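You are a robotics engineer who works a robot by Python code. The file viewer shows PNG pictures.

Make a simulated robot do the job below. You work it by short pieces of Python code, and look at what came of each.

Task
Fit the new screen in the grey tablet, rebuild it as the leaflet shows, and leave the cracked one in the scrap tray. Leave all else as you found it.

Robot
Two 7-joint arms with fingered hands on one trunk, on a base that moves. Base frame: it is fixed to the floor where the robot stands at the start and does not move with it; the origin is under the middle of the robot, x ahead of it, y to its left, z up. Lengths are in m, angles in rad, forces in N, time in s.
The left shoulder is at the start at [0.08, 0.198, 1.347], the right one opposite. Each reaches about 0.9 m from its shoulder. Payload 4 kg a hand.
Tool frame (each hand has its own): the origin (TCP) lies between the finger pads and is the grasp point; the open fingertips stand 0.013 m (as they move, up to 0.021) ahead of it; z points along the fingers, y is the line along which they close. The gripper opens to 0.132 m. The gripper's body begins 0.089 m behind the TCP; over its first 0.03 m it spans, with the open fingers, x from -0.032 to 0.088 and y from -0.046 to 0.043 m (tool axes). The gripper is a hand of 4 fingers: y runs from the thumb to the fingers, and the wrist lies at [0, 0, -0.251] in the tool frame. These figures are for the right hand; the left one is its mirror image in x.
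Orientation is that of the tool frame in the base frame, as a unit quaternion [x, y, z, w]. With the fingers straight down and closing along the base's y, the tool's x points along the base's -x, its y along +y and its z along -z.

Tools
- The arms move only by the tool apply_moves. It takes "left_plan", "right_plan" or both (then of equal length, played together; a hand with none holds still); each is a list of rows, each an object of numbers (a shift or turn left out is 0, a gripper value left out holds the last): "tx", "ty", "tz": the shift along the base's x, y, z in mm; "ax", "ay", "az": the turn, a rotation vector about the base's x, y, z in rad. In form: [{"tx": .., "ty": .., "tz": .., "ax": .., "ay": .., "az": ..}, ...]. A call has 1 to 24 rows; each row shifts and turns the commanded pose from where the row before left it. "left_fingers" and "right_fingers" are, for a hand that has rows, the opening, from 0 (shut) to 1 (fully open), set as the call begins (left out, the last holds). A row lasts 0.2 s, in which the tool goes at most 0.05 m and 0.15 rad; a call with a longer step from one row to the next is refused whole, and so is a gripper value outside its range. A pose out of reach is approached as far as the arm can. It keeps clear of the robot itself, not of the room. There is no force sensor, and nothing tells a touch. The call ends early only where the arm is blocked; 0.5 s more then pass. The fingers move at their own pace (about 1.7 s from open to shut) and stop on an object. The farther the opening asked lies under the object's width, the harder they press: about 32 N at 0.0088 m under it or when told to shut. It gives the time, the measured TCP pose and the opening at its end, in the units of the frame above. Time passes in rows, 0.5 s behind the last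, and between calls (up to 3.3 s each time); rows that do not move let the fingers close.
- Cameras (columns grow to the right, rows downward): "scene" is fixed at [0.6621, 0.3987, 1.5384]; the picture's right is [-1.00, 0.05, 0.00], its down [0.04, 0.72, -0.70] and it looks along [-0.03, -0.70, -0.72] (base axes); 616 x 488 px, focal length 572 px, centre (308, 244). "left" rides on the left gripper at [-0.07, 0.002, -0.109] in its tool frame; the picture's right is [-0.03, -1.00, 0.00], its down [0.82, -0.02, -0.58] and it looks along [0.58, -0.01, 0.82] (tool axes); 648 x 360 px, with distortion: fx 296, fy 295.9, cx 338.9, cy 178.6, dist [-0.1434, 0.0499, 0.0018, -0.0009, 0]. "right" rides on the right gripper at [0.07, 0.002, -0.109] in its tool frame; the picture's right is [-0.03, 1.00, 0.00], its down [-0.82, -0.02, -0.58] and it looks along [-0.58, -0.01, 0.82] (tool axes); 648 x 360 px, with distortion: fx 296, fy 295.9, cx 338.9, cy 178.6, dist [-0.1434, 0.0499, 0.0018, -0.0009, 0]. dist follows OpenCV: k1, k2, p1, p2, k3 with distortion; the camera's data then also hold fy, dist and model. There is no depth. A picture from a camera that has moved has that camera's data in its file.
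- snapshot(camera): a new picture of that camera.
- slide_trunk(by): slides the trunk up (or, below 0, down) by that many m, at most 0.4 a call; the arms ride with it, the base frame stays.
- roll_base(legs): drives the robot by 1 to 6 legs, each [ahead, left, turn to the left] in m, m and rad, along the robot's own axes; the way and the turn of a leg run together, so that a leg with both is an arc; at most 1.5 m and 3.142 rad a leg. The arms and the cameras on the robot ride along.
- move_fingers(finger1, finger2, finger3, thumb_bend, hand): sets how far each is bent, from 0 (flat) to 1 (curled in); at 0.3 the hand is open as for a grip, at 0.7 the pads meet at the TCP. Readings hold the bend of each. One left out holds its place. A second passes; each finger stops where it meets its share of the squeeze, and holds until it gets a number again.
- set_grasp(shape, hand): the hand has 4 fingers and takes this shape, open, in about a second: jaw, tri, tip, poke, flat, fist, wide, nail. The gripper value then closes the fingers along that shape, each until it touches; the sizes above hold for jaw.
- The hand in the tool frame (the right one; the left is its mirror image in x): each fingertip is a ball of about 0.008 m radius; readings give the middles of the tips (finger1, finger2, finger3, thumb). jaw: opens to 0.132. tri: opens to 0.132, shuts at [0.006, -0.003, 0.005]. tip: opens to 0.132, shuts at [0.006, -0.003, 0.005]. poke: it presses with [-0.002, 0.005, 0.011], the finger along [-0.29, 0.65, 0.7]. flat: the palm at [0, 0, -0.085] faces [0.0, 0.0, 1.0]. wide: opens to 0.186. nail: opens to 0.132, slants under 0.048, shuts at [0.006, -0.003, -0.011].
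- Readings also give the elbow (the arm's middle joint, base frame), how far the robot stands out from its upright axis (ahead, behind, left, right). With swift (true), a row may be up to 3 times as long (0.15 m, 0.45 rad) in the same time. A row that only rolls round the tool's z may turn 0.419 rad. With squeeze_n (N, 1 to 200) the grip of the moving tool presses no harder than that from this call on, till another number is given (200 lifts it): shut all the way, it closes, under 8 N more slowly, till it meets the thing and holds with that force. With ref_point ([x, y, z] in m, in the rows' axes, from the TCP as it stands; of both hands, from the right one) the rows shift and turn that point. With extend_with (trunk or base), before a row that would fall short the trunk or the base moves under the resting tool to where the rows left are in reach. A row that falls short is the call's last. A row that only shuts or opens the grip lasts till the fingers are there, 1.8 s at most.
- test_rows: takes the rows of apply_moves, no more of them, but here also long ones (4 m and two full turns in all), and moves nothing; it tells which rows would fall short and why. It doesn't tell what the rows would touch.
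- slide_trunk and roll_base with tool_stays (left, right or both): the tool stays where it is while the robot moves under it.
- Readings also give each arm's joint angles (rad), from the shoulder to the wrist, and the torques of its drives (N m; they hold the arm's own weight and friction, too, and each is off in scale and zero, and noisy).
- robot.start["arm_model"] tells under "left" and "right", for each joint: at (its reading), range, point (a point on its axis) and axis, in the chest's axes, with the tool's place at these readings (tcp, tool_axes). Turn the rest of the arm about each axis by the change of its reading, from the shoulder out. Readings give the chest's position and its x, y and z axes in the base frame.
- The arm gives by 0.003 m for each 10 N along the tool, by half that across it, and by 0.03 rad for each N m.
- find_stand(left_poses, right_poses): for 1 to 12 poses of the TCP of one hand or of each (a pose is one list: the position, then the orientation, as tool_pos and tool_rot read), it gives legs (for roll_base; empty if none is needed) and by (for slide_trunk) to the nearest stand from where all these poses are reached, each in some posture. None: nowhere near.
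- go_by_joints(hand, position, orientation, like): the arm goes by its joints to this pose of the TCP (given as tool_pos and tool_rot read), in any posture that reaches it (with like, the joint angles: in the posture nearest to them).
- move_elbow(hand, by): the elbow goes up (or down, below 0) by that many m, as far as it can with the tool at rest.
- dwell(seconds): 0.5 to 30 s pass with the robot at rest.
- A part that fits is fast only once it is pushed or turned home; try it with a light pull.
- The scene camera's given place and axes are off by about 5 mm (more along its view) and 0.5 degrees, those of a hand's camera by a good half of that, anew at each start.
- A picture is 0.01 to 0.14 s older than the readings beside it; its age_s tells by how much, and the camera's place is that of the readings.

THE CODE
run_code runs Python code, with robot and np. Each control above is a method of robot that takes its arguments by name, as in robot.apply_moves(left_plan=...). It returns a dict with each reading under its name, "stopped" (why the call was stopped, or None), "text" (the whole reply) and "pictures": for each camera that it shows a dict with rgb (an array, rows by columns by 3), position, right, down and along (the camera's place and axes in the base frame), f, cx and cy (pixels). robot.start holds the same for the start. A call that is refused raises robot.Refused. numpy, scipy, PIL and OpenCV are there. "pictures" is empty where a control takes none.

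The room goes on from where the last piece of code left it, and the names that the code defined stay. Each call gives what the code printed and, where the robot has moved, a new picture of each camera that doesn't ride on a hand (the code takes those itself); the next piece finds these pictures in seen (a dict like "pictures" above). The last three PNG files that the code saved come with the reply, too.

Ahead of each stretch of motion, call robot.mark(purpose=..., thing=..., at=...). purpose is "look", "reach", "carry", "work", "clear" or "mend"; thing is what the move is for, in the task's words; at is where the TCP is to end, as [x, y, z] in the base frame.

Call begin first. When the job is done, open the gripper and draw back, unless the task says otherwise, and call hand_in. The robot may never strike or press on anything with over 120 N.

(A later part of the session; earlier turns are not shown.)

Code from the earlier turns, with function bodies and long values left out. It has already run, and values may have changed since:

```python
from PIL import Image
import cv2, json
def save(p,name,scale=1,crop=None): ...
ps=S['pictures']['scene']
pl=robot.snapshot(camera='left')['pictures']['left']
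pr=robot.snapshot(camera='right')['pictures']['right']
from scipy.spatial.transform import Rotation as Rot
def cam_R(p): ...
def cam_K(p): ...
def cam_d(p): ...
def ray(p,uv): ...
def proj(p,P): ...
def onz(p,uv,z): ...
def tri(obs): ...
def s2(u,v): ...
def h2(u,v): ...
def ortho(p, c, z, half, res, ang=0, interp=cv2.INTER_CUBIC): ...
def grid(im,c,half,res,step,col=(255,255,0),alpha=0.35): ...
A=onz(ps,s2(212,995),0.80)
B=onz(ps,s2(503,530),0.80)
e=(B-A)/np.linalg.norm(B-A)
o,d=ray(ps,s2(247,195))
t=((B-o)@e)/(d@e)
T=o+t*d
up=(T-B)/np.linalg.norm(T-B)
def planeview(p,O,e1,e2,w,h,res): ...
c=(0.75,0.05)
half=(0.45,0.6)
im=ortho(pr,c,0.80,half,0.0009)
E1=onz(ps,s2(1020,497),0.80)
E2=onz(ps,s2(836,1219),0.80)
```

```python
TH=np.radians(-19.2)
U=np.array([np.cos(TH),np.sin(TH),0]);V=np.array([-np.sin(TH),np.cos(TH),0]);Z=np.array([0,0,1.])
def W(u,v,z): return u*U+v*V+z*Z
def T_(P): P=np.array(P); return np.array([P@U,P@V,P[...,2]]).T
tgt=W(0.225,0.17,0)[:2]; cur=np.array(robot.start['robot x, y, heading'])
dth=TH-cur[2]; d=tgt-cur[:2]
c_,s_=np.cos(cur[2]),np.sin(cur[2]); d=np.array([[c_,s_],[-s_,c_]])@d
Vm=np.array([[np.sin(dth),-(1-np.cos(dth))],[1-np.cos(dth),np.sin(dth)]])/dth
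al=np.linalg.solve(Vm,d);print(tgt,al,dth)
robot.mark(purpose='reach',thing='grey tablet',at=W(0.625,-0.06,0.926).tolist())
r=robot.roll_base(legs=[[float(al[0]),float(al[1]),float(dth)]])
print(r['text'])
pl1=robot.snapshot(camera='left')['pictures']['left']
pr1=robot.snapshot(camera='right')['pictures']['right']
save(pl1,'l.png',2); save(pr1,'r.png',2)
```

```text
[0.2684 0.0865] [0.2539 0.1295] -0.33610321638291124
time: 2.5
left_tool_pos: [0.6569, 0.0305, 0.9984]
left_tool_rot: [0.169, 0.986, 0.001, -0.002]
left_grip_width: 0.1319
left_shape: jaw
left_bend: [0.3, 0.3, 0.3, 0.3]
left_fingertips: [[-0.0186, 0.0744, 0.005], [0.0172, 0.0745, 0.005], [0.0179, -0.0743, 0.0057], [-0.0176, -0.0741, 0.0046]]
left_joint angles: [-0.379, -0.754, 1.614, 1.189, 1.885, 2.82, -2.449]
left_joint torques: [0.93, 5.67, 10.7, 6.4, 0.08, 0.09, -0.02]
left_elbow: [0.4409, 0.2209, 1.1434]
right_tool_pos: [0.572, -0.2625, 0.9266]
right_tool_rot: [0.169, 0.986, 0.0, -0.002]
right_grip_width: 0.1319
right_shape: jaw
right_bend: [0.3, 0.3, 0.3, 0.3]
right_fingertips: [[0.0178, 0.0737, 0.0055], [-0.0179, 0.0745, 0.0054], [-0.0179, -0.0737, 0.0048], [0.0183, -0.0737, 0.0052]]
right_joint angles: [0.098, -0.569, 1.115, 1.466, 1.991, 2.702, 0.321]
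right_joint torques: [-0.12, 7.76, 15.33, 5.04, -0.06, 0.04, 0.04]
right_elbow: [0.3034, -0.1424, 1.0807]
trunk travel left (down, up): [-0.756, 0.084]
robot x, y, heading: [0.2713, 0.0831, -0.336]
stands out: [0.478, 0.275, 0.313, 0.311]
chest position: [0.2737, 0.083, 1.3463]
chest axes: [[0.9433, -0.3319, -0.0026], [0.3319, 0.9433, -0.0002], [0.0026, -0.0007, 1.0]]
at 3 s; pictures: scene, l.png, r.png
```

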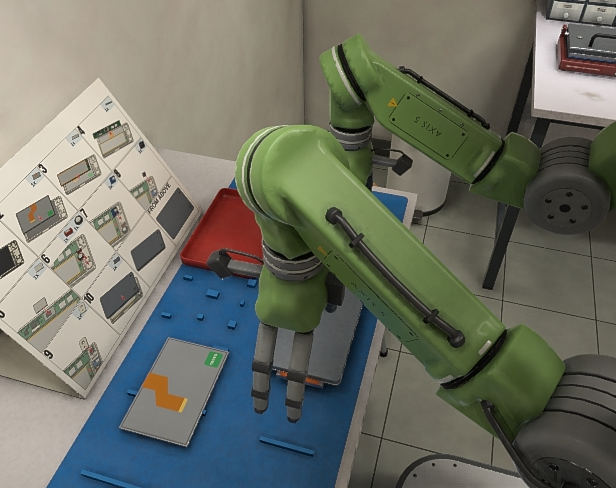

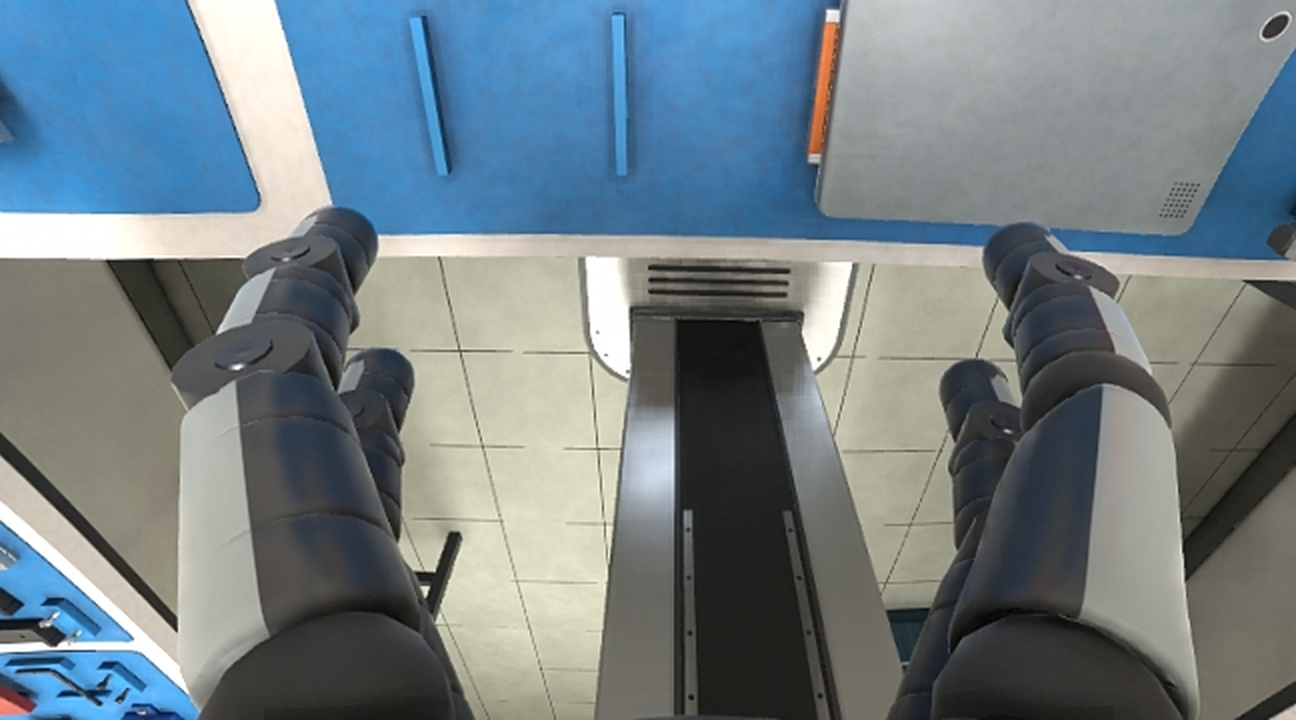

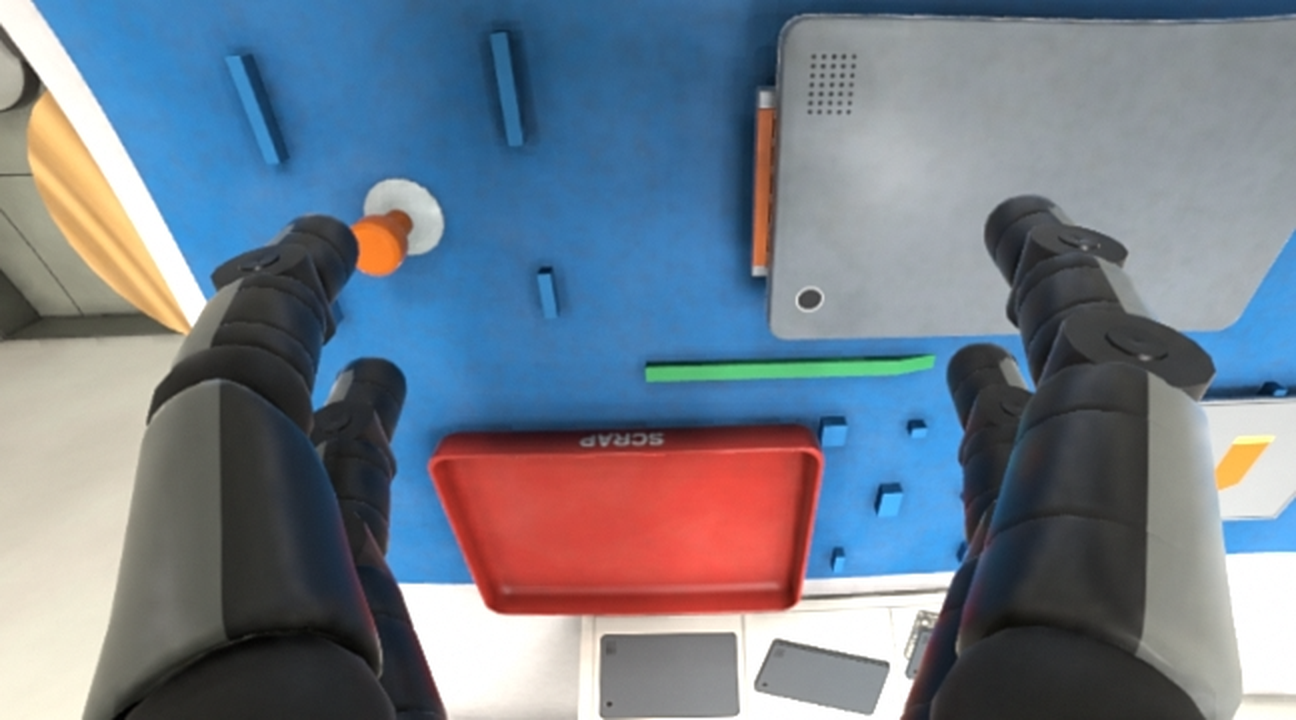

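```python
RT=Rot.from_rotvec([0,0,TH])
RDOWN=Rot.from_quat([0,1,0,0])
def ori(yaw=0,pitch=0,roll=0):
    # table frame: yaw about z (deg), then pitch (fingers lean to +u), roll (fingers lean to +v)
    return RT*Rot.from_rotvec([np.radians(roll),0,0])*Rot.from_rotvec([0,-np.radians(pitch),0])*Rot.from_rotvec([0,0,np.radians(yaw)])*RDOWN
last=r
CMD={h:[np.array(r[h+'_tool_pos']),Rot.from_quat(r[h+'_tool_rot'])] for h in('left','right')}
def meas(h): return np.array(last[h+'_tool_pos']),Rot.from_quat(last[h+'_tool_rot'])
from scipy.spatial.transform import Slerp
def path(h,wps,vmax=0.04,wmax=0.13,n=None,blend=0.35,ease=True):
    P=[CMD[h][0]]+[np.array(w[0],float) for w in wps]; R=[CMD[h][1]]
    for w in wps: R.append(w[1] if w[1] is not None else R[-1])
    # dense path with rounded corners
    L=[max(np.linalg.norm(P[i+1]-P[i])/vmax,(R[i+1]*R[i].inv()).magnitude()/wmax,1e-6) for i in range(len(wps))]
    S=np.concatenate([[0],np.cumsum(L)]); sl=Slerp(S,Rot.concatenate(R)); P=np.array(P)
    tot=S[-1]
    if n is None: n=max(1,int(np.ceil(tot*(1.2 if ease else 1.0)-1e-6)))
    if ease and n>=4:
        w=np.ones(n); w[0]=w[-1]=0.45
        if n>=8: w[1]=w[-2]=0.85
    else: w=np.ones(n)
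    s=np.cumsum(w)/w.sum()*tot; s[-1]=tot
    f=lambda t: np.array([np.interp(t,S,P[:,k]) for k in range(3)])
    out=[]
    for t in s:
        b=min(blend,t,tot-t)
        p=np.mean([f(t+k*b) for k in(-1,-.5,0,.5,1)],0)
        out.append((p,sl(min(t,tot))))
    return out
def rows_of(h,poses):
    p,Rr=CMD[h];rows=[]
    for q,Q in poses:
        d=(q-p)*1000;a=(Q*Rr.inv()).as_rotvec()
        rows.append(dict(tx=float(d[0]),ty=float(d[1]),tz=float(d[2]),ax=float(a[0]),ay=float(a[1]),az=float(a[2])));p,Rr=q,Q
    return rows
def yawof(R):
    x=(RT.inv()*R*RDOWN.inv()).as_rotvec(); M=(RT.inv()*R*RDOWN.inv()).as_matrix()
    return np.degrees(np.arctan2(M[1,0]-M[0,1],M[0,0]+M[1,1]))
def status(hs=('right',)):
    for h in hs:
        p,R=meas(h); zt=RT.inv().apply(R.apply([0,0,1]))
        print(h,'uvz',T_(p),'err mm',T_(p-CMD[h][0])*1000,'yaw %.2f'%yawof(R),'lean',np.degrees(zt[:2]).round(2),'rot err',np.degrees(RT.inv().apply((R*CMD[h][1].inv()).as_rotvec())).round(2),'w',last[h+'_grip_width'],'bend',last[h+'_bend'])
        print('   q',last[h+'_joint angles'],'tau',last[h+'_joint torques'],'elbow',T_(last[h+'_elbow']))
    print('   t',last['time'],'stopped',last['stopped'])
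def play(right=None,left=None,test=False,quiet=False,**kw):
    global last
    a={}
    if right is not None and left is not None:
        n=max(len(right),len(left)); right=right+[right[-1]]*(n-len(right)); left=left+[left[-1]]*(n-len(left))
    if right is not None: a['right_plan']=rows_of('right',right)
    if left is not None: a['left_plan']=rows_of('left',left)
    if test:
        t=robot.test_rows(**a); print(t['text']); return t
    r=robot.apply_moves(**a,**kw); last=r
    if right is not None: CMD['right']=[right[-1][0].copy(),right[-1][1]]
    if left is not None: CMD['left']=[left[-1][0].copy(),left[-1][1]]
    if r['stopped']: print('STOPPED',r['text'])
    if not quiet: status([h for h,x in(('right',right),('left',left)) if x is not None])
    return r
PICS={}
def snap(cam,name):
    p=robot.snapshot(camera=cam)['pictures'][cam]
    p=dict(p); p['cam']=cam
    if cam!='scene':
        p['tp'],p['tR']=meas(cam); p['tips']=np.array(last[cam+'_fingertips'])
    PICS[name]=p; return p
for nm,p,cam,rr in(('r0',pr,'right',robot.start),('l0',pl,'left',robot.start),('r1',pr1,'right',r),('l1',pl1,'left',r)):
    p=dict(p);p['cam']=cam;p['tp']=np.array(rr[cam+'_tool_pos']);p['tR']=Rot.from_quat(rr[cam+'_tool_rot']);p['tips']=np.array(rr[cam+'_fingertips']);PICS[nm]=p
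PICS['s0']=dict(ps,cam='scene')
status(('right','left'))
pR=path('right',[(W(0.66,-0.02,0.99),ori(0,12)),(W(0.80,0.15,1.03),ori(0,33))],n=10)
pL=path('left',[(W(0.58,0.52,1.0),ori(0))],n=9)
play(pR,pL,test=True)
def orthoT(p,c,z,half,res,step=None):
    im=ortho(p,W(c[0],c[1],0)[:2],z,half,res,TH)
    return grid(im,c,half,res,step) if step else im
save(orthoT(PICS['r1'],(0.64,0.02),0.834,(0.11,0.22),0.0003,0.02),'a.png')
save(orthoT(PICS['l1'],(0.62,0.22),0.834,(0.11,0.25),0.0003,0.02),'b.png')
```

```text
right uvz [ 0.6265 -0.0598  0.9266] err mm [0. 0. 0.] yaw -0.25 lean [-0.23 -0.04] rot err [0. 0. 0.] w 0.1319 bend [0.3, 0.3, 0.3, 0.3]
   q [0.098, -0.569, 1.115, 1.466, 1.991, 2.702, 0.321] tau [-0.12, 7.76, 15.33, 5.04, -0.06, 0.04, 0.04] elbow [ 0.3334 -0.0347  1.0807]
left uvz [0.6103 0.2448 0.9984] err mm [0. 0. 0.] yaw -0.25 lean [-0.24  0.08] rot err [0. 0. 0.] w 0.1319 bend [0.3, 0.3, 0.3, 0.3]
   q [-0.379, -0.754, 1.614, 1.189, 1.885, 2.82, -2.449] tau [0.93, 5.67, 10.7, 6.4, 0.08, 0.09, -0.02] elbow [0.3437 0.3536 1.1434]
   t 2.5 stopped None
left hand would fall short: row 5, 6, 7, 8, 9 (row 5: the arm would meet the robot's body; short by 0.008 m and 0.0 rad; the last pose is in reach with the trunk moved by 0.05 m; with extend_with the robot looks for a place from which the rows are in reach)
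left fingertips at the last pose, as now bent (base frame): [[0.758, 0.366, 0.996], [0.724, 0.377, 0.996], [0.676, 0.238, 0.996], [0.71, 0.226, 0.996]]
right fingertips at the last pose, as now bent (base frame): [[0.815, -0.048, 1.017], [0.844, -0.058, 1.037], [0.795, -0.198, 1.037], [0.767, -0.188, 1.017]]
at 3 s; pictures: scene, a.png, b.png
```

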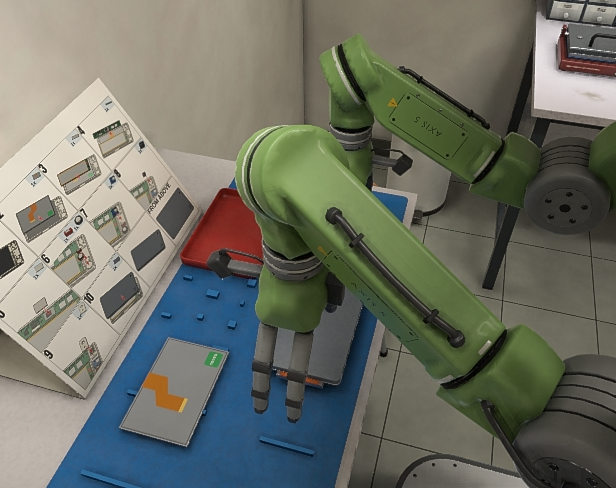

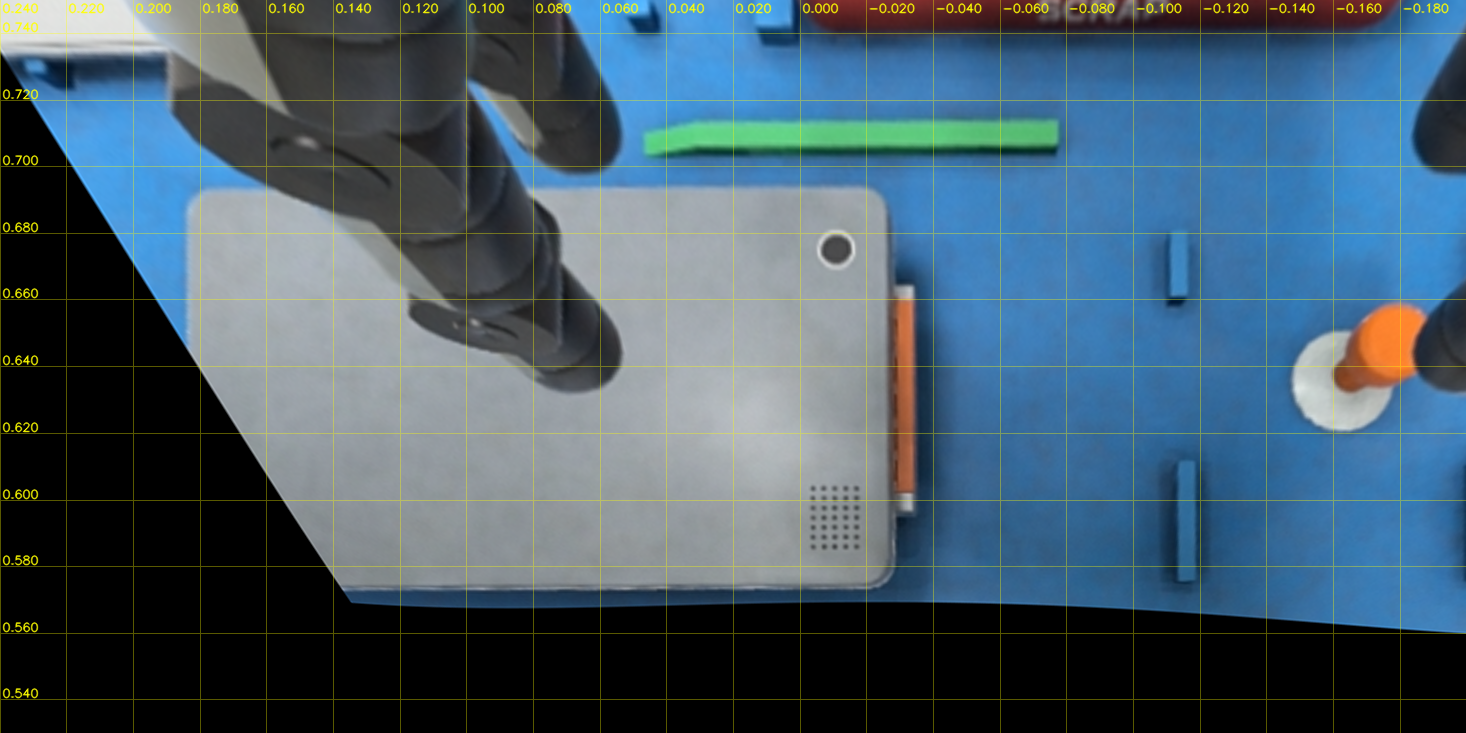

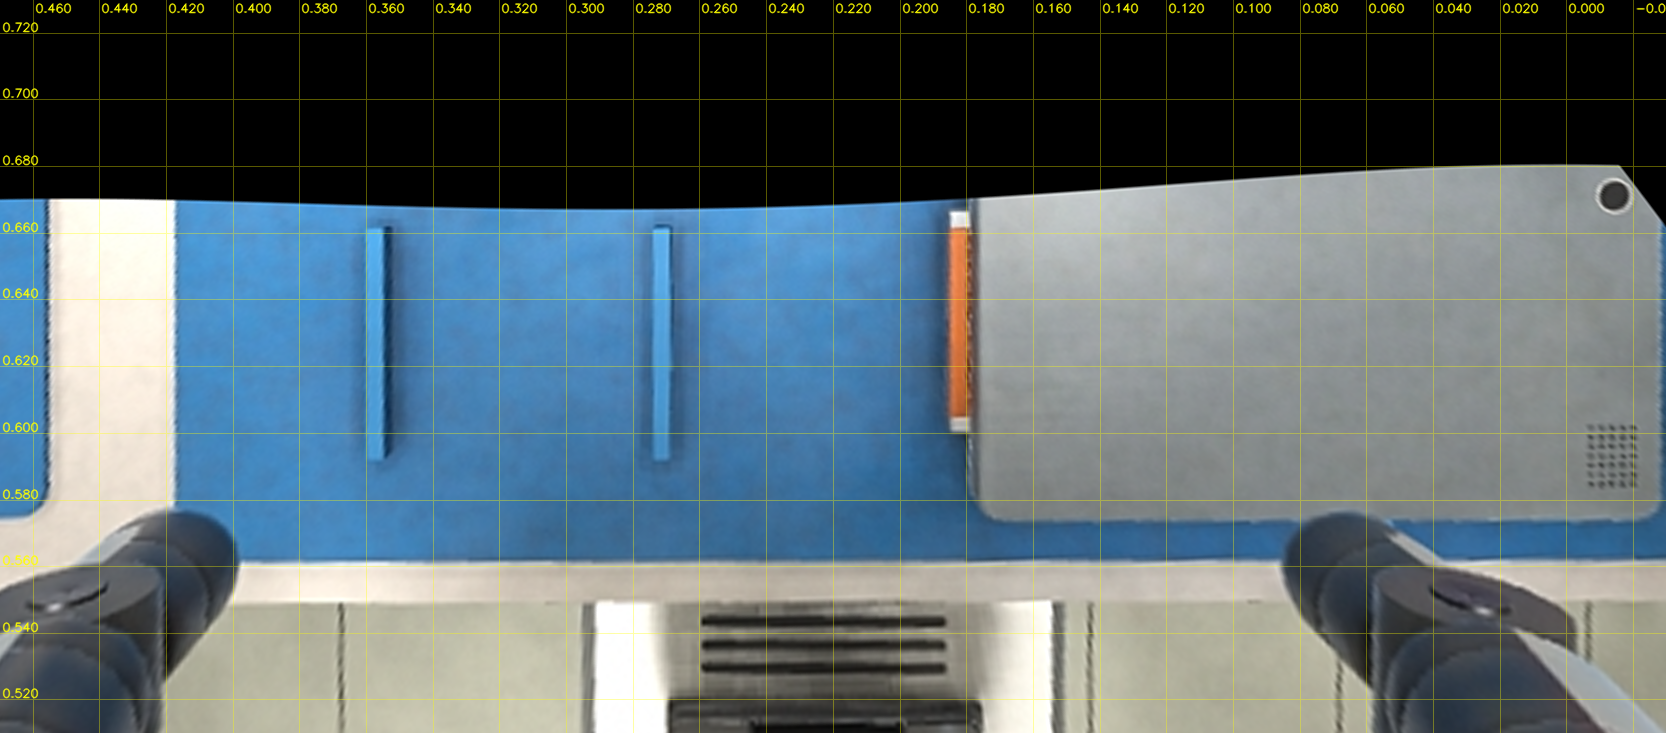

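```python
pL=path('left',[(W(0.64,0.52,0.99),ori(10))],n=9)
t=play(pR,pL,test=True)
if 'short' not in t['text']:
    robot.mark(purpose='look',thing='leaflet',at=W(0.80,0.15,1.03).tolist())
    play(pR,pL)
    p=snap('right','r2'); save(np.ascontiguousarray(p['rgb'][::-1,::-1]),'a.png',2.5)
    p=snap('left','l2'); save(p,'b.png',2)
```

```text
left hand would fall short: row 6, 7, 8, 9 (row 6: the arm would meet the robot's body; short by 0.037 m and 0.017 rad; another posture of the arm reaches the last pose; with extend_with the robot looks for a place from which the rows are in reach)
left fingertips at the last pose, as now bent (base frame): [[0.804, 0.352, 0.986], [0.768, 0.358, 0.986], [0.745, 0.212, 0.986], [0.78, 0.206, 0.986]]
right fingertips at the last pose, as now bent (base frame): [[0.815, -0.048, 1.017], [0.844, -0.058, 1.037], [0.795, -0.198, 1.037], [0.767, -0.188, 1.017]]
at 3 s; pictures: scene
```

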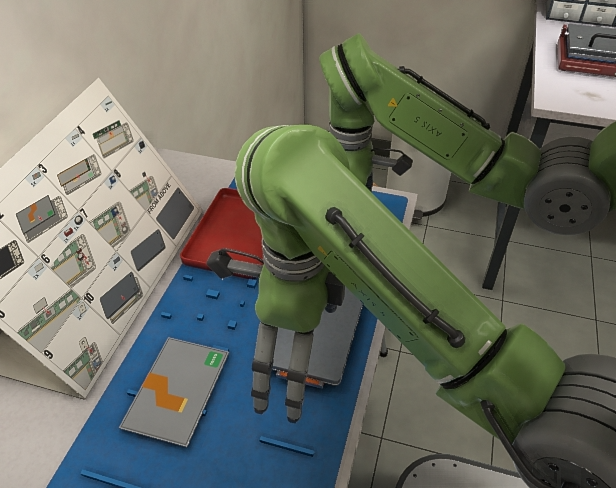

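```python
for wps in ([(W(0.68,0.33,0.97),ori(0)),(W(0.70,0.50,0.95),ori(0))],
            [(W(0.66,0.33,0.95),ori(0)),(W(0.66,0.50,0.92),ori(0))],
            [(W(0.72,0.48,0.97),ori(0))],
            [(W(0.70,0.46,0.94),ori(0))],
            [(W(0.64,0.44,0.94),ori(0))],
            [(W(0.68,0.50,0.94),ori(40))],
            ):
    print([T_(w[0]) for w in wps])
    t=robot.test_rows(left_plan=rows_of('left',path('left',wps,n=10))); print(t['text'].split('\n')[0])
```

```text
[array([0.68, 0.33, 0.97]), array([0.7 , 0.5 , 0.95])]
every row is in reach
[array([0.66, 0.33, 0.95]), array([0.66, 0.5 , 0.92])]
every row is in reach
[array([0.72, 0.48, 0.97])]
every row is in reach
[array([0.7 , 0.46, 0.94])]
every row is in reach
[array([0.64, 0.44, 0.94])]
left hand would fall short: row 8 (row 8: the arm would meet the robot's body; short by 0.008 m and 0.0 rad; another posture of the arm reaches the last pose; with extend_with the robot looks for a place from which the rows are in reach)
[array([0.68, 0.5 , 0.94])]
every row is in reach
at 3 s; pictures: scene
```

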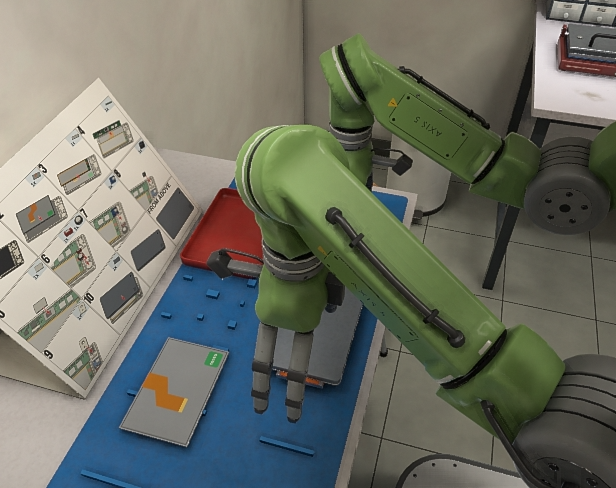

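```python
pL=path('left',[(W(0.69,0.36,0.98),ori(8)),(W(0.71,0.56,0.96),ori(20))],n=11)
pR=path('right',[(W(0.66,-0.02,0.99),ori(0,12)),(W(0.80,0.15,1.03),ori(0,33))],n=11)
t=play(pR,pL,test=True)
if 'short' not in t['text']:
    robot.mark(purpose='look',thing='leaflet',at=W(0.80,0.15,1.03).tolist())
    play(pR,pL)
    p=snap('right','r2'); save(np.ascontiguousarray(p['rgb'][::-1,::-1]),'a.png',2.5)
    p=snap('left','l2'); save(p,'b.png',2)
```

```text
every row is in reach
left fingertips at the last pose, as now bent (base frame): [[0.87, 0.371, 0.956], [0.834, 0.37, 0.956], [0.836, 0.222, 0.956], [0.872, 0.223, 0.956]]
right fingertips at the last pose, as now bent (base frame): [[0.815, -0.048, 1.017], [0.844, -0.058, 1.036], [0.795, -0.198, 1.036], [0.767, -0.188, 1.017]]
right uvz [0.7981 0.1475 1.0318] err mm [-1.9049 -2.5303  1.8   ] yaw 0.35 lean [31.19  0.14] rot err [-0.06  0.01  0.34] w 0.1319 bend [0.3, 0.3, 0.3, 0.3]
   q [-0.469, -0.033, 0.733, 1.539, 2.171, 2.11, 1.208] tau [0.12, 15.51, 16.45, 5.45, -0.24, -0.46, -0.01] elbow [0.4245 0.0289 1.0815]
left uvz [0.7063 0.5607 0.9605] err mm [-3.6971  0.6657  0.5   ] yaw 20.12 lean [0.07 0.15] rot err [ 0.15 -0.07  0.12] w 0.1319 bend [0.3, 0.3, 0.3, 0.3]
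   q [0.459, -0.159, 1.272, 0.792, 2.199, 2.445, -2.62] tau [0.95, 11.79, 11.58, 6.6, 0.05, 0.07, -0.03] elbow [0.4364 0.4264 1.1494]
   t 5.9 stopped None
at 6 s; pictures: scene, a.png, b.png
```

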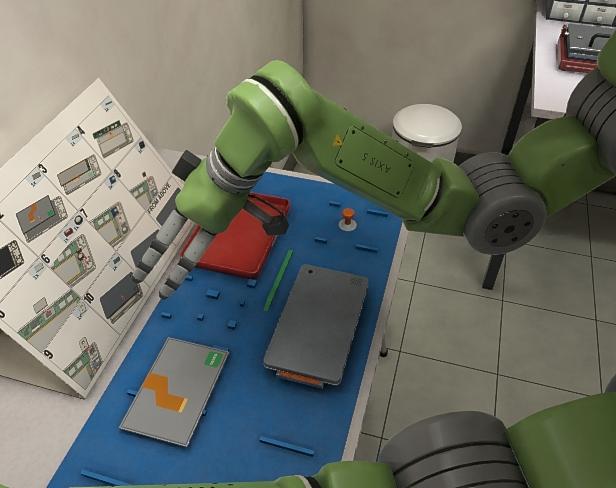

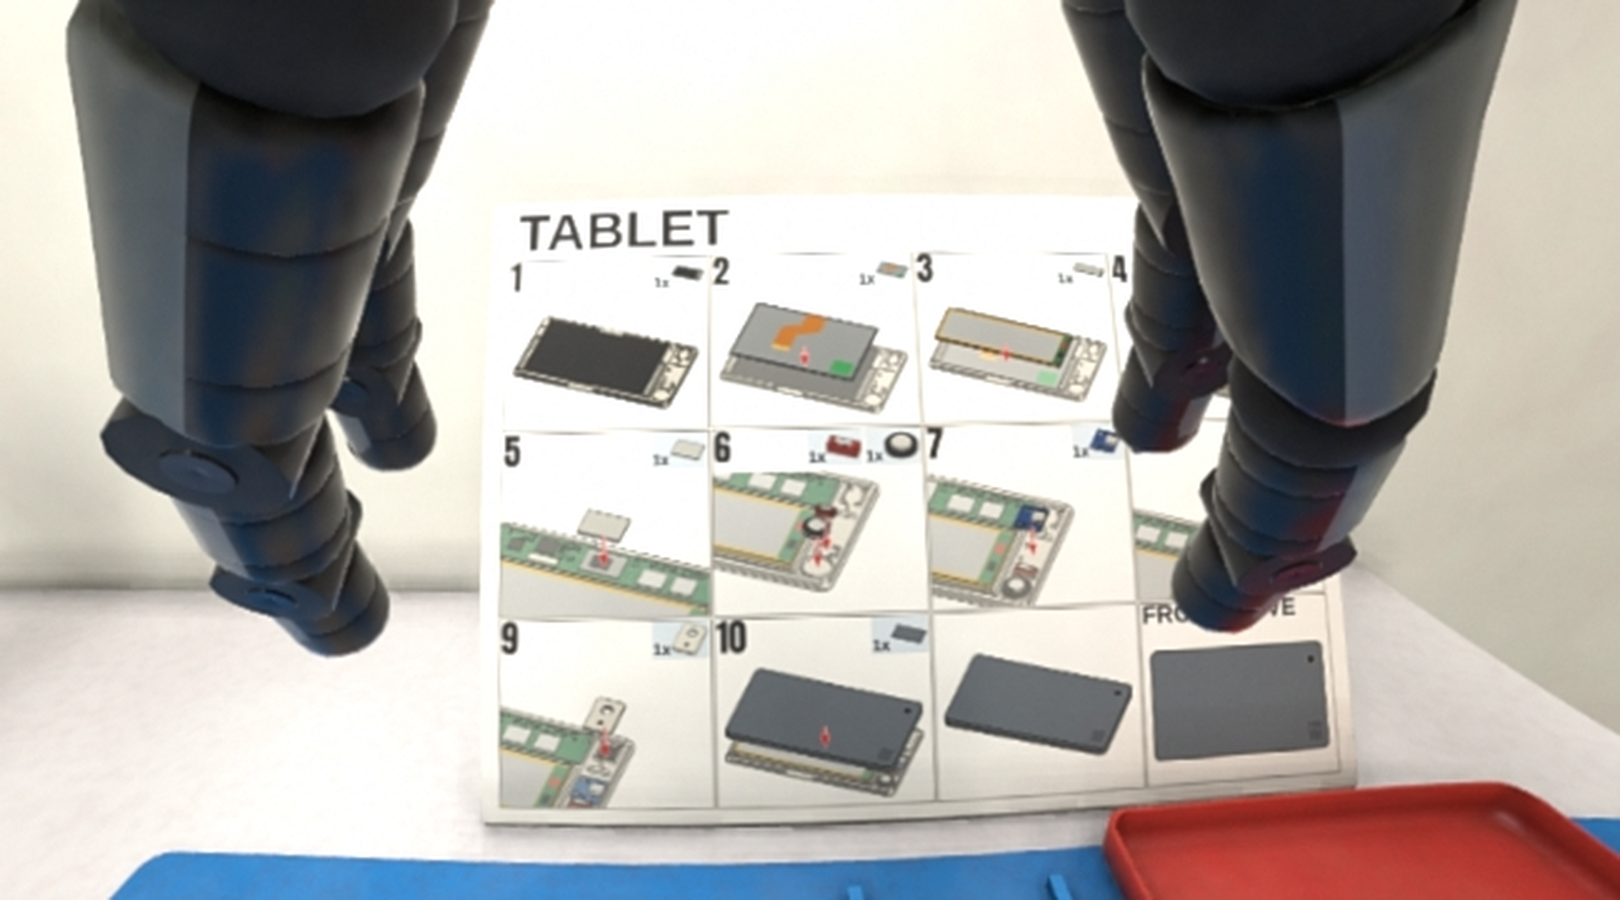

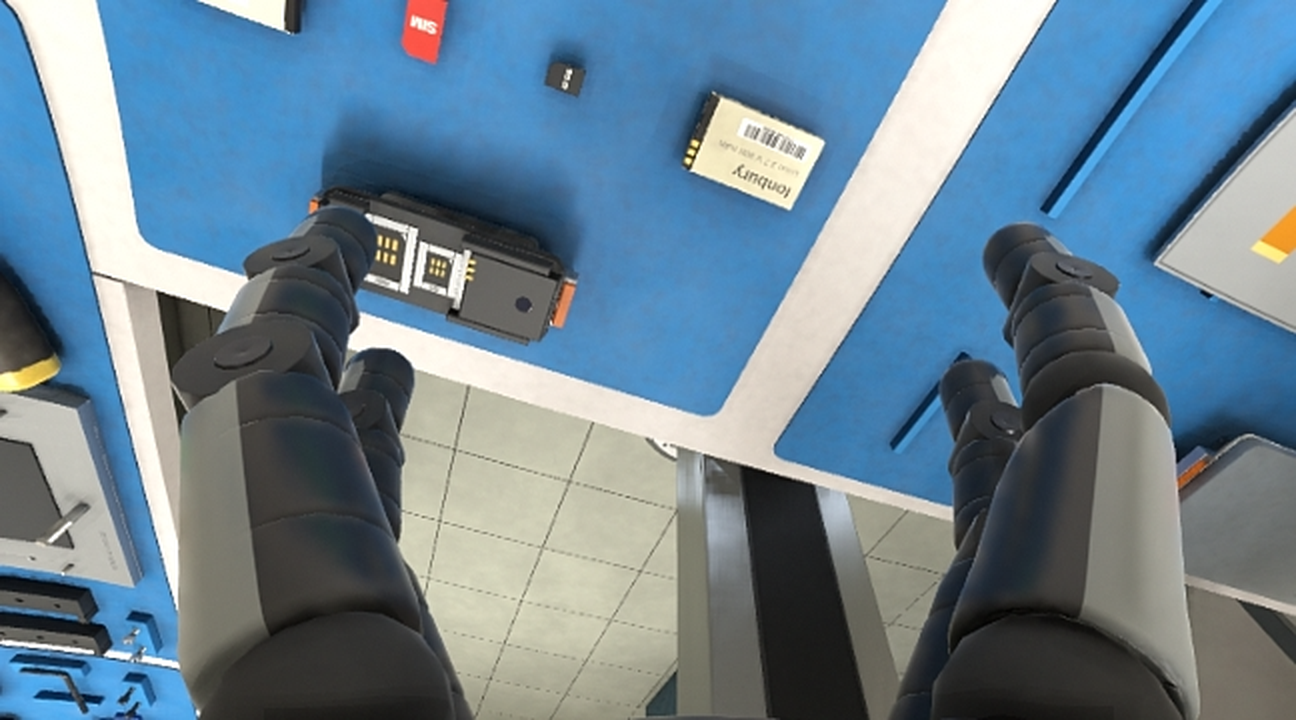

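```python
p=PICS['r2']; im=np.ascontiguousarray(p['rgb'][::-1,::-1])
save(im,'a.png',6,(195,95,460,175))
save(im,'b.png',6,(195,165,460,330))
save(PICS['l2'],'c.png',8,(560,190,648,320))
```

```text
at 6 s; pictures: a.png, b.png, c.png
```

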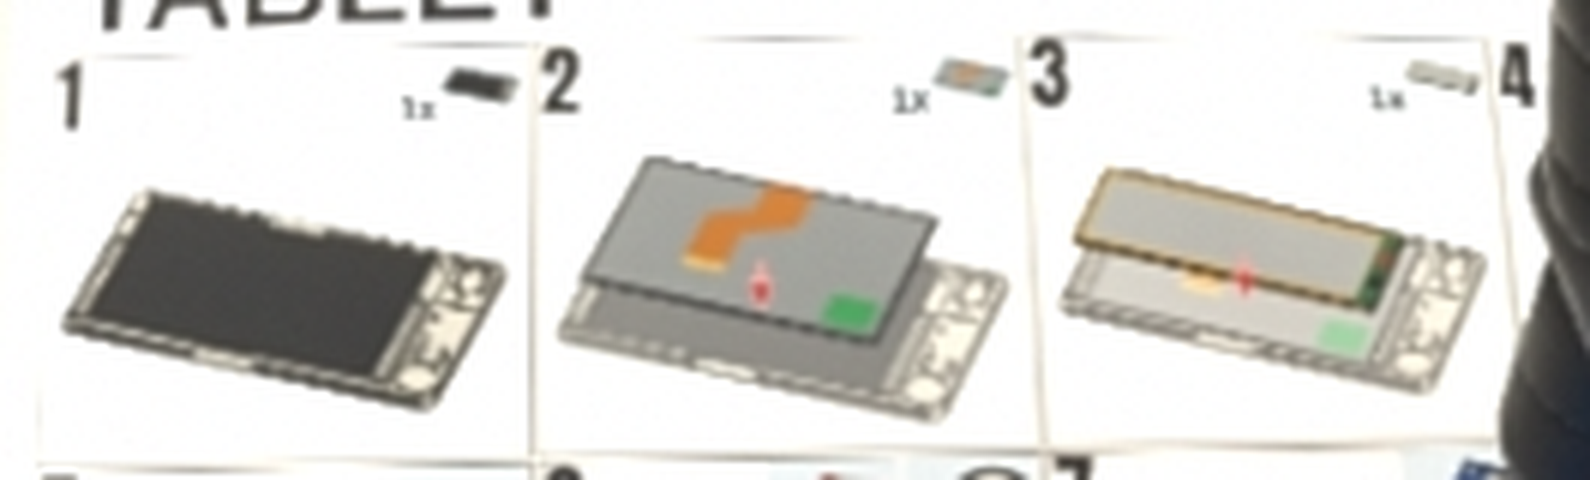

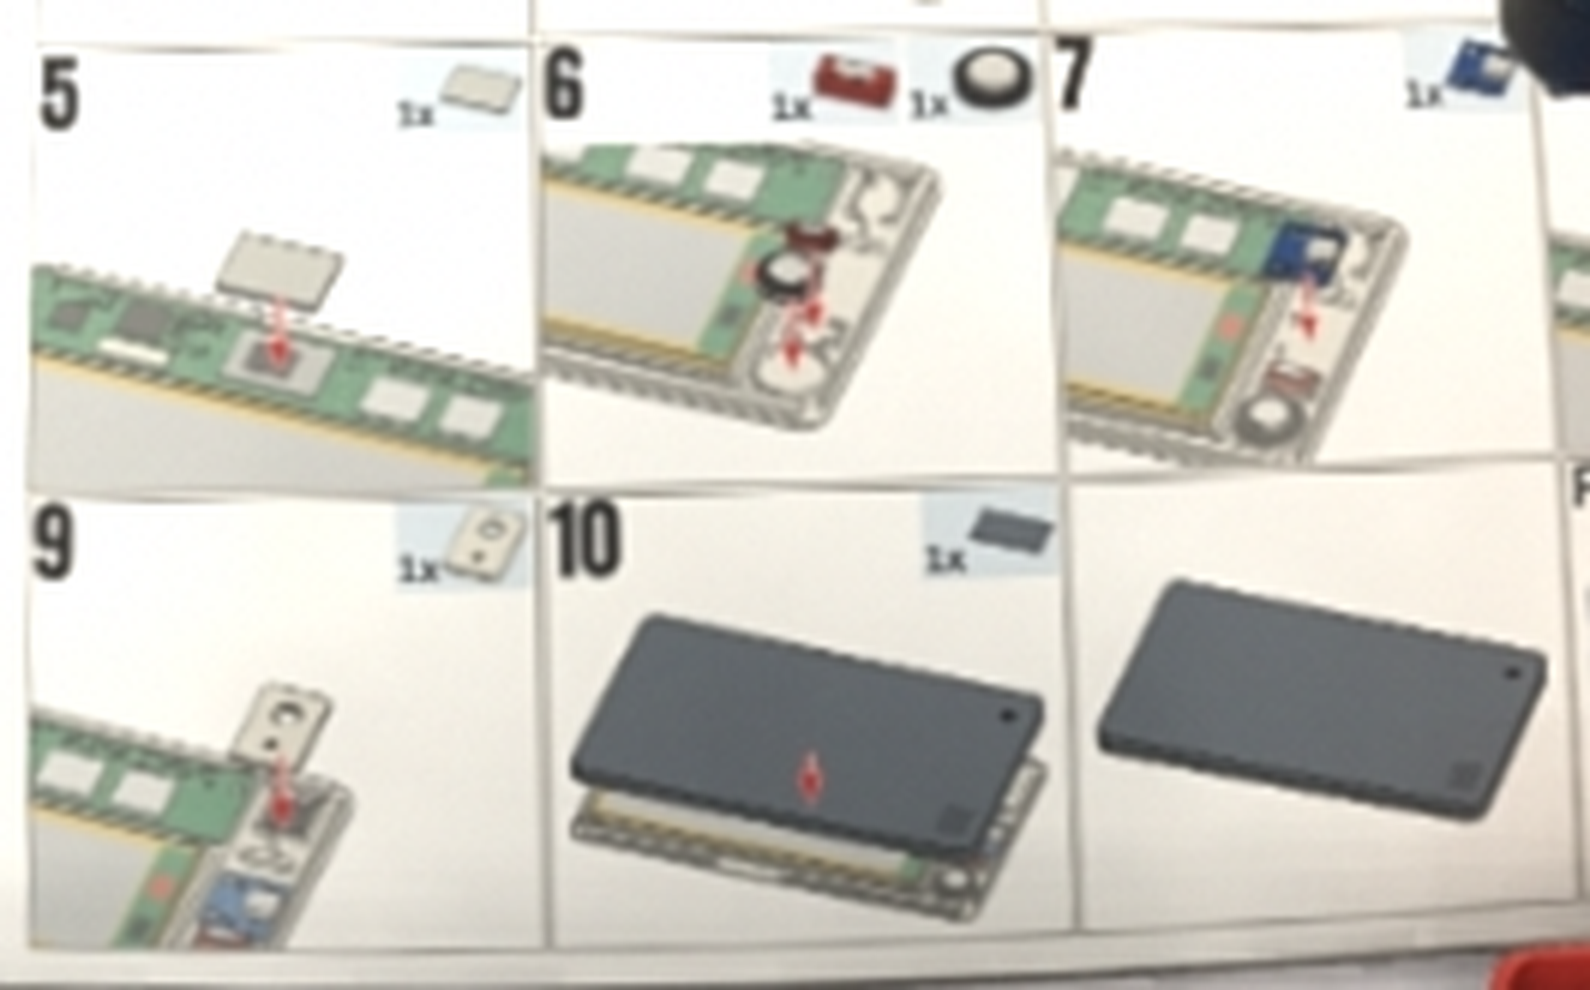

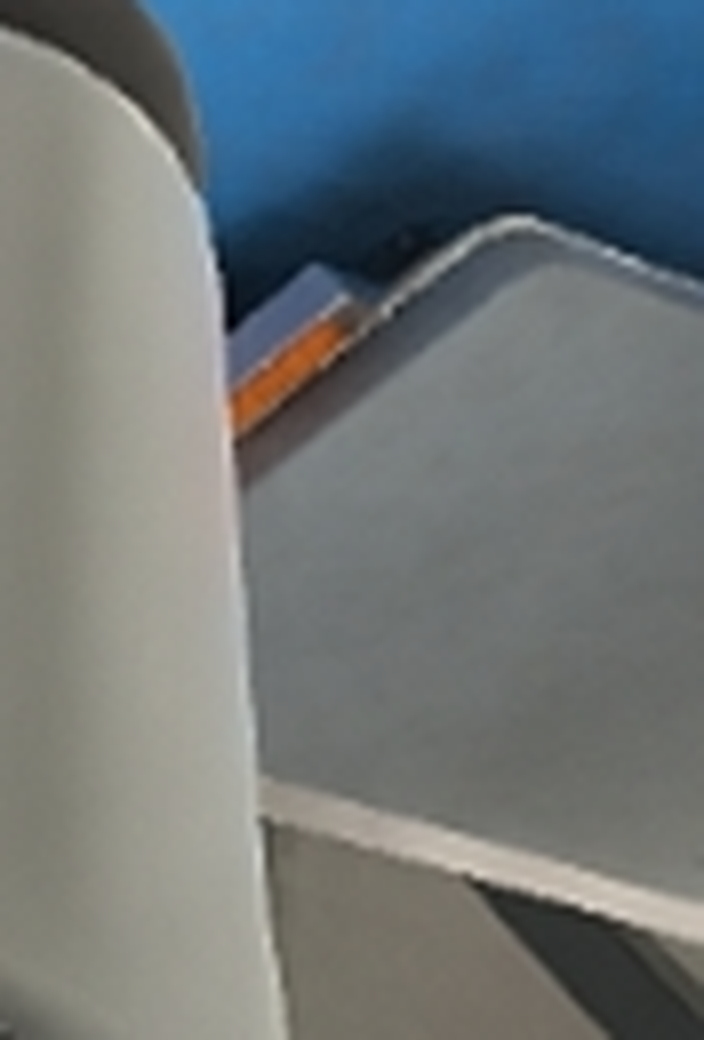

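```python
def tool_cam(p):
    Rt=p['tR'].as_matrix(); return Rt.T@(np.array(p['position'])-p['tp']), cam_R(p)@Rt
for k in('r0','r1','r2','l0','l1','l2'): 
    a,b=tool_cam(PICS[k]); print(k,a,b.ravel())
def sphere_outline(p,C,rad,n=90):
    o=np.array(p['position']);d=C-o;D=np.linalg.norm(d);d/=D
    a=np.cross(d,[0,0,1.]);a/=np.linalg.norm(a);b=np.cross(d,a)
    t=np.linspace(0,2*np.pi,n);rr=rad*np.sqrt(1-rad**2/D**2);cc=C-d*rad**2/D
    return proj(p,cc+rr*(np.cos(t)[:,None]*a+np.sin(t)[:,None]*b))
def overlay(p,polys,scale=3,crop=None,cols=None,pts=None,gain=1.0):
    if crop is None: crop=(0,0,p['rgb'].shape[1],p['rgb'].shape[0])
    src=p['rgb'] if gain==1 else (255*(p['rgb']/255.)**(1/gain)).astype(np.uint8)
    im=Image.fromarray(src).crop(crop); im=np.array(im.resize((im.width*scale,im.height*scale),Image.BICUBIC))
    for i,q in enumerate(polys):
        q=(np.array(q)-crop[:2]+.5)*scale-.5
        cv2.polylines(im,[np.round(q*16).astype(np.int32)],False,cols[i] if cols else (255,0,255),1,cv2.LINE_AA,4)
    if pts is not None:
        for q in pts:
            q=(np.array(q)-crop[:2]+.5)*scale-.5
            cv2.drawMarker(im,(int(round(q[0])),int(round(q[1]))),(255,0,255),cv2.MARKER_CROSS,9,1)
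    return im
p=PICS['r2']
polys=[sphere_outline(p,p['tp']+p['tR'].apply(t),0.008) for t in p['tips']]
a=overlay(p,polys,6,(100,90,220,230),gain=1.8);b=overlay(p,polys,6,(460,85,580,225),gain=1.8)
save(np.hstack([a,b]),'a.png')
```

```text
r0 [ 0.0668  0.0012 -0.1105] [-0.0249  0.9998 -0.0007 -0.8161 -0.0208 -0.5775 -0.5773 -0.0138  0.8164]
r1 [ 0.0673  0.0002 -0.1087] [-0.0237  0.9997 -0.0012 -0.8144 -0.0201 -0.5801 -0.5799 -0.0129  0.8145]
r2 [ 0.0689  0.0037 -0.1074] [-0.0246  0.9997  0.0006 -0.8162 -0.0196 -0.5775 -0.5773 -0.0146  0.8164]
l0 [-0.0705  0.0017 -0.1084] [-0.0273 -0.9996  0.0016  0.8148 -0.0232 -0.5795  0.5793 -0.0145  0.815 ]
l1 [-0.0703  0.0027 -0.1087] [-0.0261 -0.9997 -0.0022  0.817  -0.0201 -0.5762  0.576  -0.0168  0.8173]
l2 [-0.0708  0.0022 -0.1087] [-0.0249 -0.9997 -0.0007  0.8158 -0.02   -0.5781  0.5779 -0.015   0.816 ]
at 6 s; pictures: a.png
```

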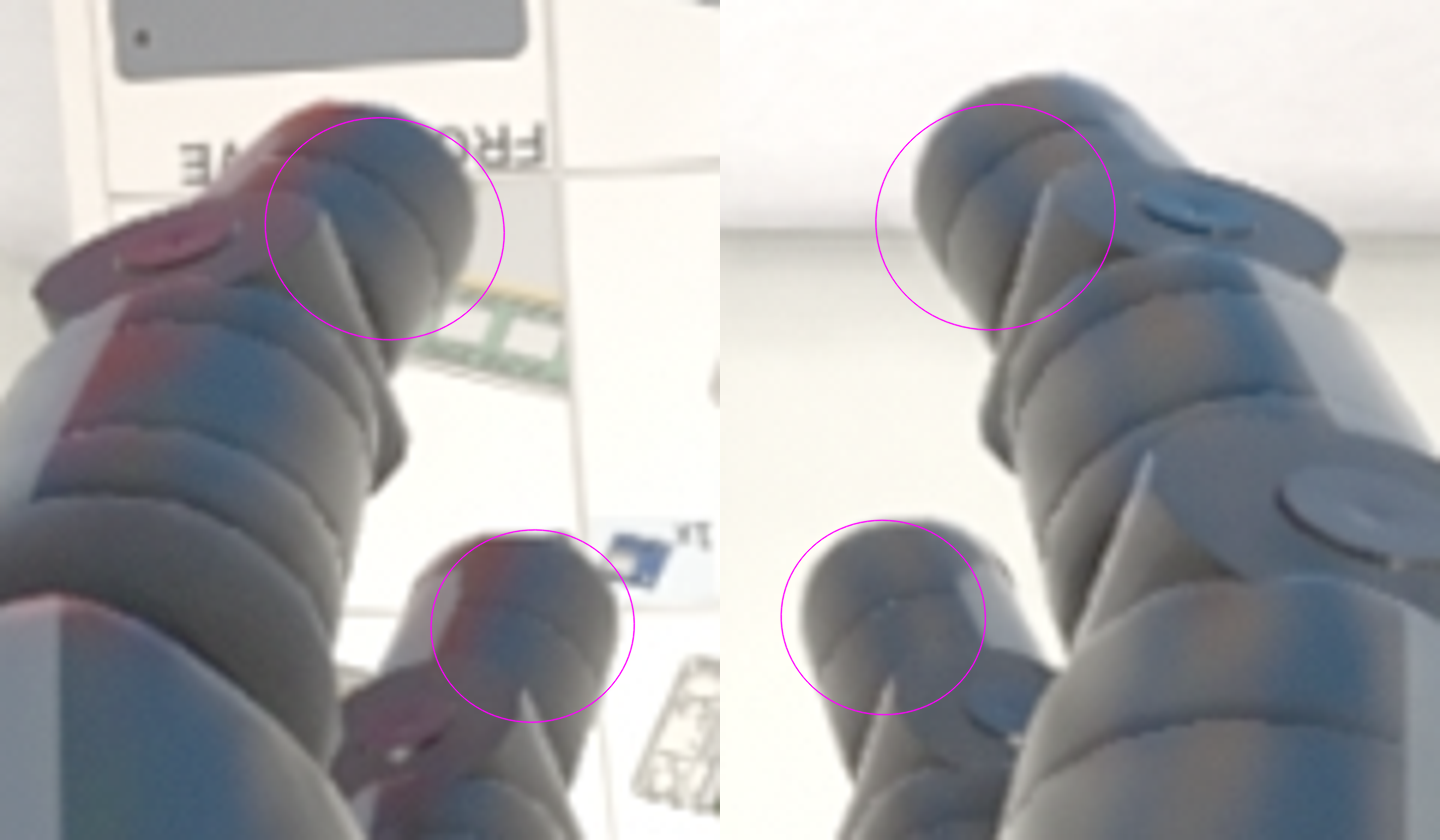

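```python
s=robot.snapshot(camera='right'); print(s['text']); print(s['taken'])
print(s['pictures']['right']['position'],PICS['r2']['position'],s['pictures']['right']['along'],PICS['r2']['along'])
print(last['text'])
t=robot.test_rows(right_plan=[dict(tx=0)]); print(t)
print(CMD['right'][0])
```

```text
taken

[ 0.6934 -0.0821  1.0844] [ 0.6934 -0.0821  1.0844] [ 0.874  -0.3144 -0.3705] [ 0.874  -0.3144 -0.3705]
time: 5.9
left_tool_pos: [0.8514, 0.2972, 0.9605]
left_tool_rot: [-0.008, 1.0, 0.001, 0.001]
left_grip_width: 0.1319
left_shape: jaw
left_bend: [0.3, 0.3, 0.3, 0.3]
left_fingertips: [[-0.0186, 0.0744, 0.005], [0.0172, 0.0745, 0.005], [0.0179, -0.0743, 0.0057], [-0.0176, -0.0741, 0.0046]]
left_joint angles: [0.459, -0.159, 1.272, 0.792, 2.199, 2.445, -2.62]
left_joint torques: [0.95, 11.79, 11.58, 6.6, 0.05, 0.07, -0.03]
left_elbow: [0.5524, 0.2592, 1.1494]
right_tool_pos: [0.8022, -0.1232, 1.0318]
right_tool_rot: [0.157, 0.946, -0.047, 0.28]
right_grip_width: 0.1319
right_shape: jaw
right_bend: [0.3, 0.3, 0.3, 0.3]
right_fingertips: [[0.0178, 0.0737, 0.0055], [-0.0179, 0.0745, 0.0054], [-0.0179, -0.0737, 0.0048], [0.0183, -0.0737, 0.0052]]
right_joint angles: [-0.469, -0.033, 0.733, 1.539, 2.171, 2.11, 1.208]
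right_joint torques: [0.12, 15.51, 16.45, 5.45, -0.24, -0.46, -0.01]
right_elbow: [0.4104, -0.1123, 1.0815]
left joints allow a turn about the tool's z of: [0.524, -5.934]
right joints allow a turn about the tool's z of: [1.92, -4.363]
trunk travel left (down, up): [-0.756, 0.084]
robot x, y, heading: [0.2712, 0.0831, -0.336]
stands out: [0.6, 0.275, 0.481, 0.288]
chest position: [0.2733, 0.0832, 1.3553]
chest axes: [[0.9433, -0.3319, -0.0021], [0.3319, 0.9433, -0.0009], [0.0023, 0.0002, 1.0]]
{'stopped': None, 'text': 'every row is in reach\nright fingertips at the last pose, as now bent (base frame): [[0.815, -0.048, 1.017], [0.844, -0.058, 1.036], [0.795, -0.198, 1.036], [0.767, -0.188, 1.017]]', 'every row is in reach': '', 'right fingertips at the last pose, as now bent (base frame)': [[0.815, -0.048, 1.017], [0.844, -0.058, 1.036], [0.795, -0.198, 1.036], [0.767, -0.188, 1.017]], 'pictures': {}}
[ 0.8048 -0.1214  1.03  ]
at 6 s; pictures: scene
```

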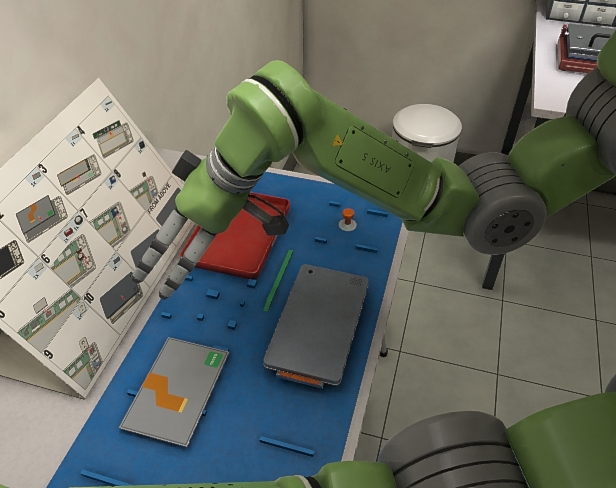

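```python
import time
def cmd_tips(h,n=10):
    lo=np.full((4,3),-9.);hi=np.full((4,3),9.)
    for k in range(n):
        d=(k/n-0.45)
        t=robot.test_rows(**{h+'_plan':[dict(tx=d,ty=d,tz=d)]})
        a=np.array(t[h+' fingertips at the last pose, as now bent (base frame)'])-d/1000
        lo=np.maximum(lo,a-0.0005);hi=np.minimum(hi,a+0.0005)
    return (lo+hi)/2,(hi-lo).min()
for h in('right','left'):
    t0=time.time();a,w=cmd_tips(h,20);print(h,time.time()-t0,w);print(a)
    loc=CMD[h][1].inv().apply(a-CMD[h][0]);print(loc*1000, loc.mean(0)*1000)
    print(np.array(last[h+'_fingertips'])*1000)
```

```text
right 2.25946307182312 4.999999999988347e-05
[[ 0.8152 -0.0482  1.0168]
 [ 0.8438 -0.0581  1.0364]
 [ 0.7952 -0.1979  1.0363]
 [ 0.7669 -0.1881  1.0166]]
[[ 19.1633  72.5578   3.3242]
 [-16.8816  72.5976   3.3021]
 [-16.9329 -75.3927   3.4546]
 [ 18.967  -75.414    3.6305]] [ 1.079  -1.4128  3.4279]
[[ 17.8  73.7   5.5]
 [-17.9  74.5   5.4]
 [-17.9 -73.7   4.8]
 [ 18.3 -73.7   5.2]]
left 2.330423593521118 4.999999999988347e-05
[[0.8699 0.3709 0.9561]
 [0.8339 0.3703 0.9559]
 [0.8362 0.2223 0.9562]
 [0.8722 0.2229 0.9562]]
[[-16.3061  75.3492   3.925 ]
 [ 19.6988  75.2519   4.075 ]
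 [ 19.4654 -72.7658   3.825 ]
 [-16.5395 -72.6685   3.775 ]] [1.5797 1.2917 3.9   ]
[[-18.6  74.4   5. ]
 [ 17.2  74.5   5. ]
 [ 17.9 -74.3   5.7]
 [-17.6 -74.1   4.6]]
at 6 s; pictures: scene
```

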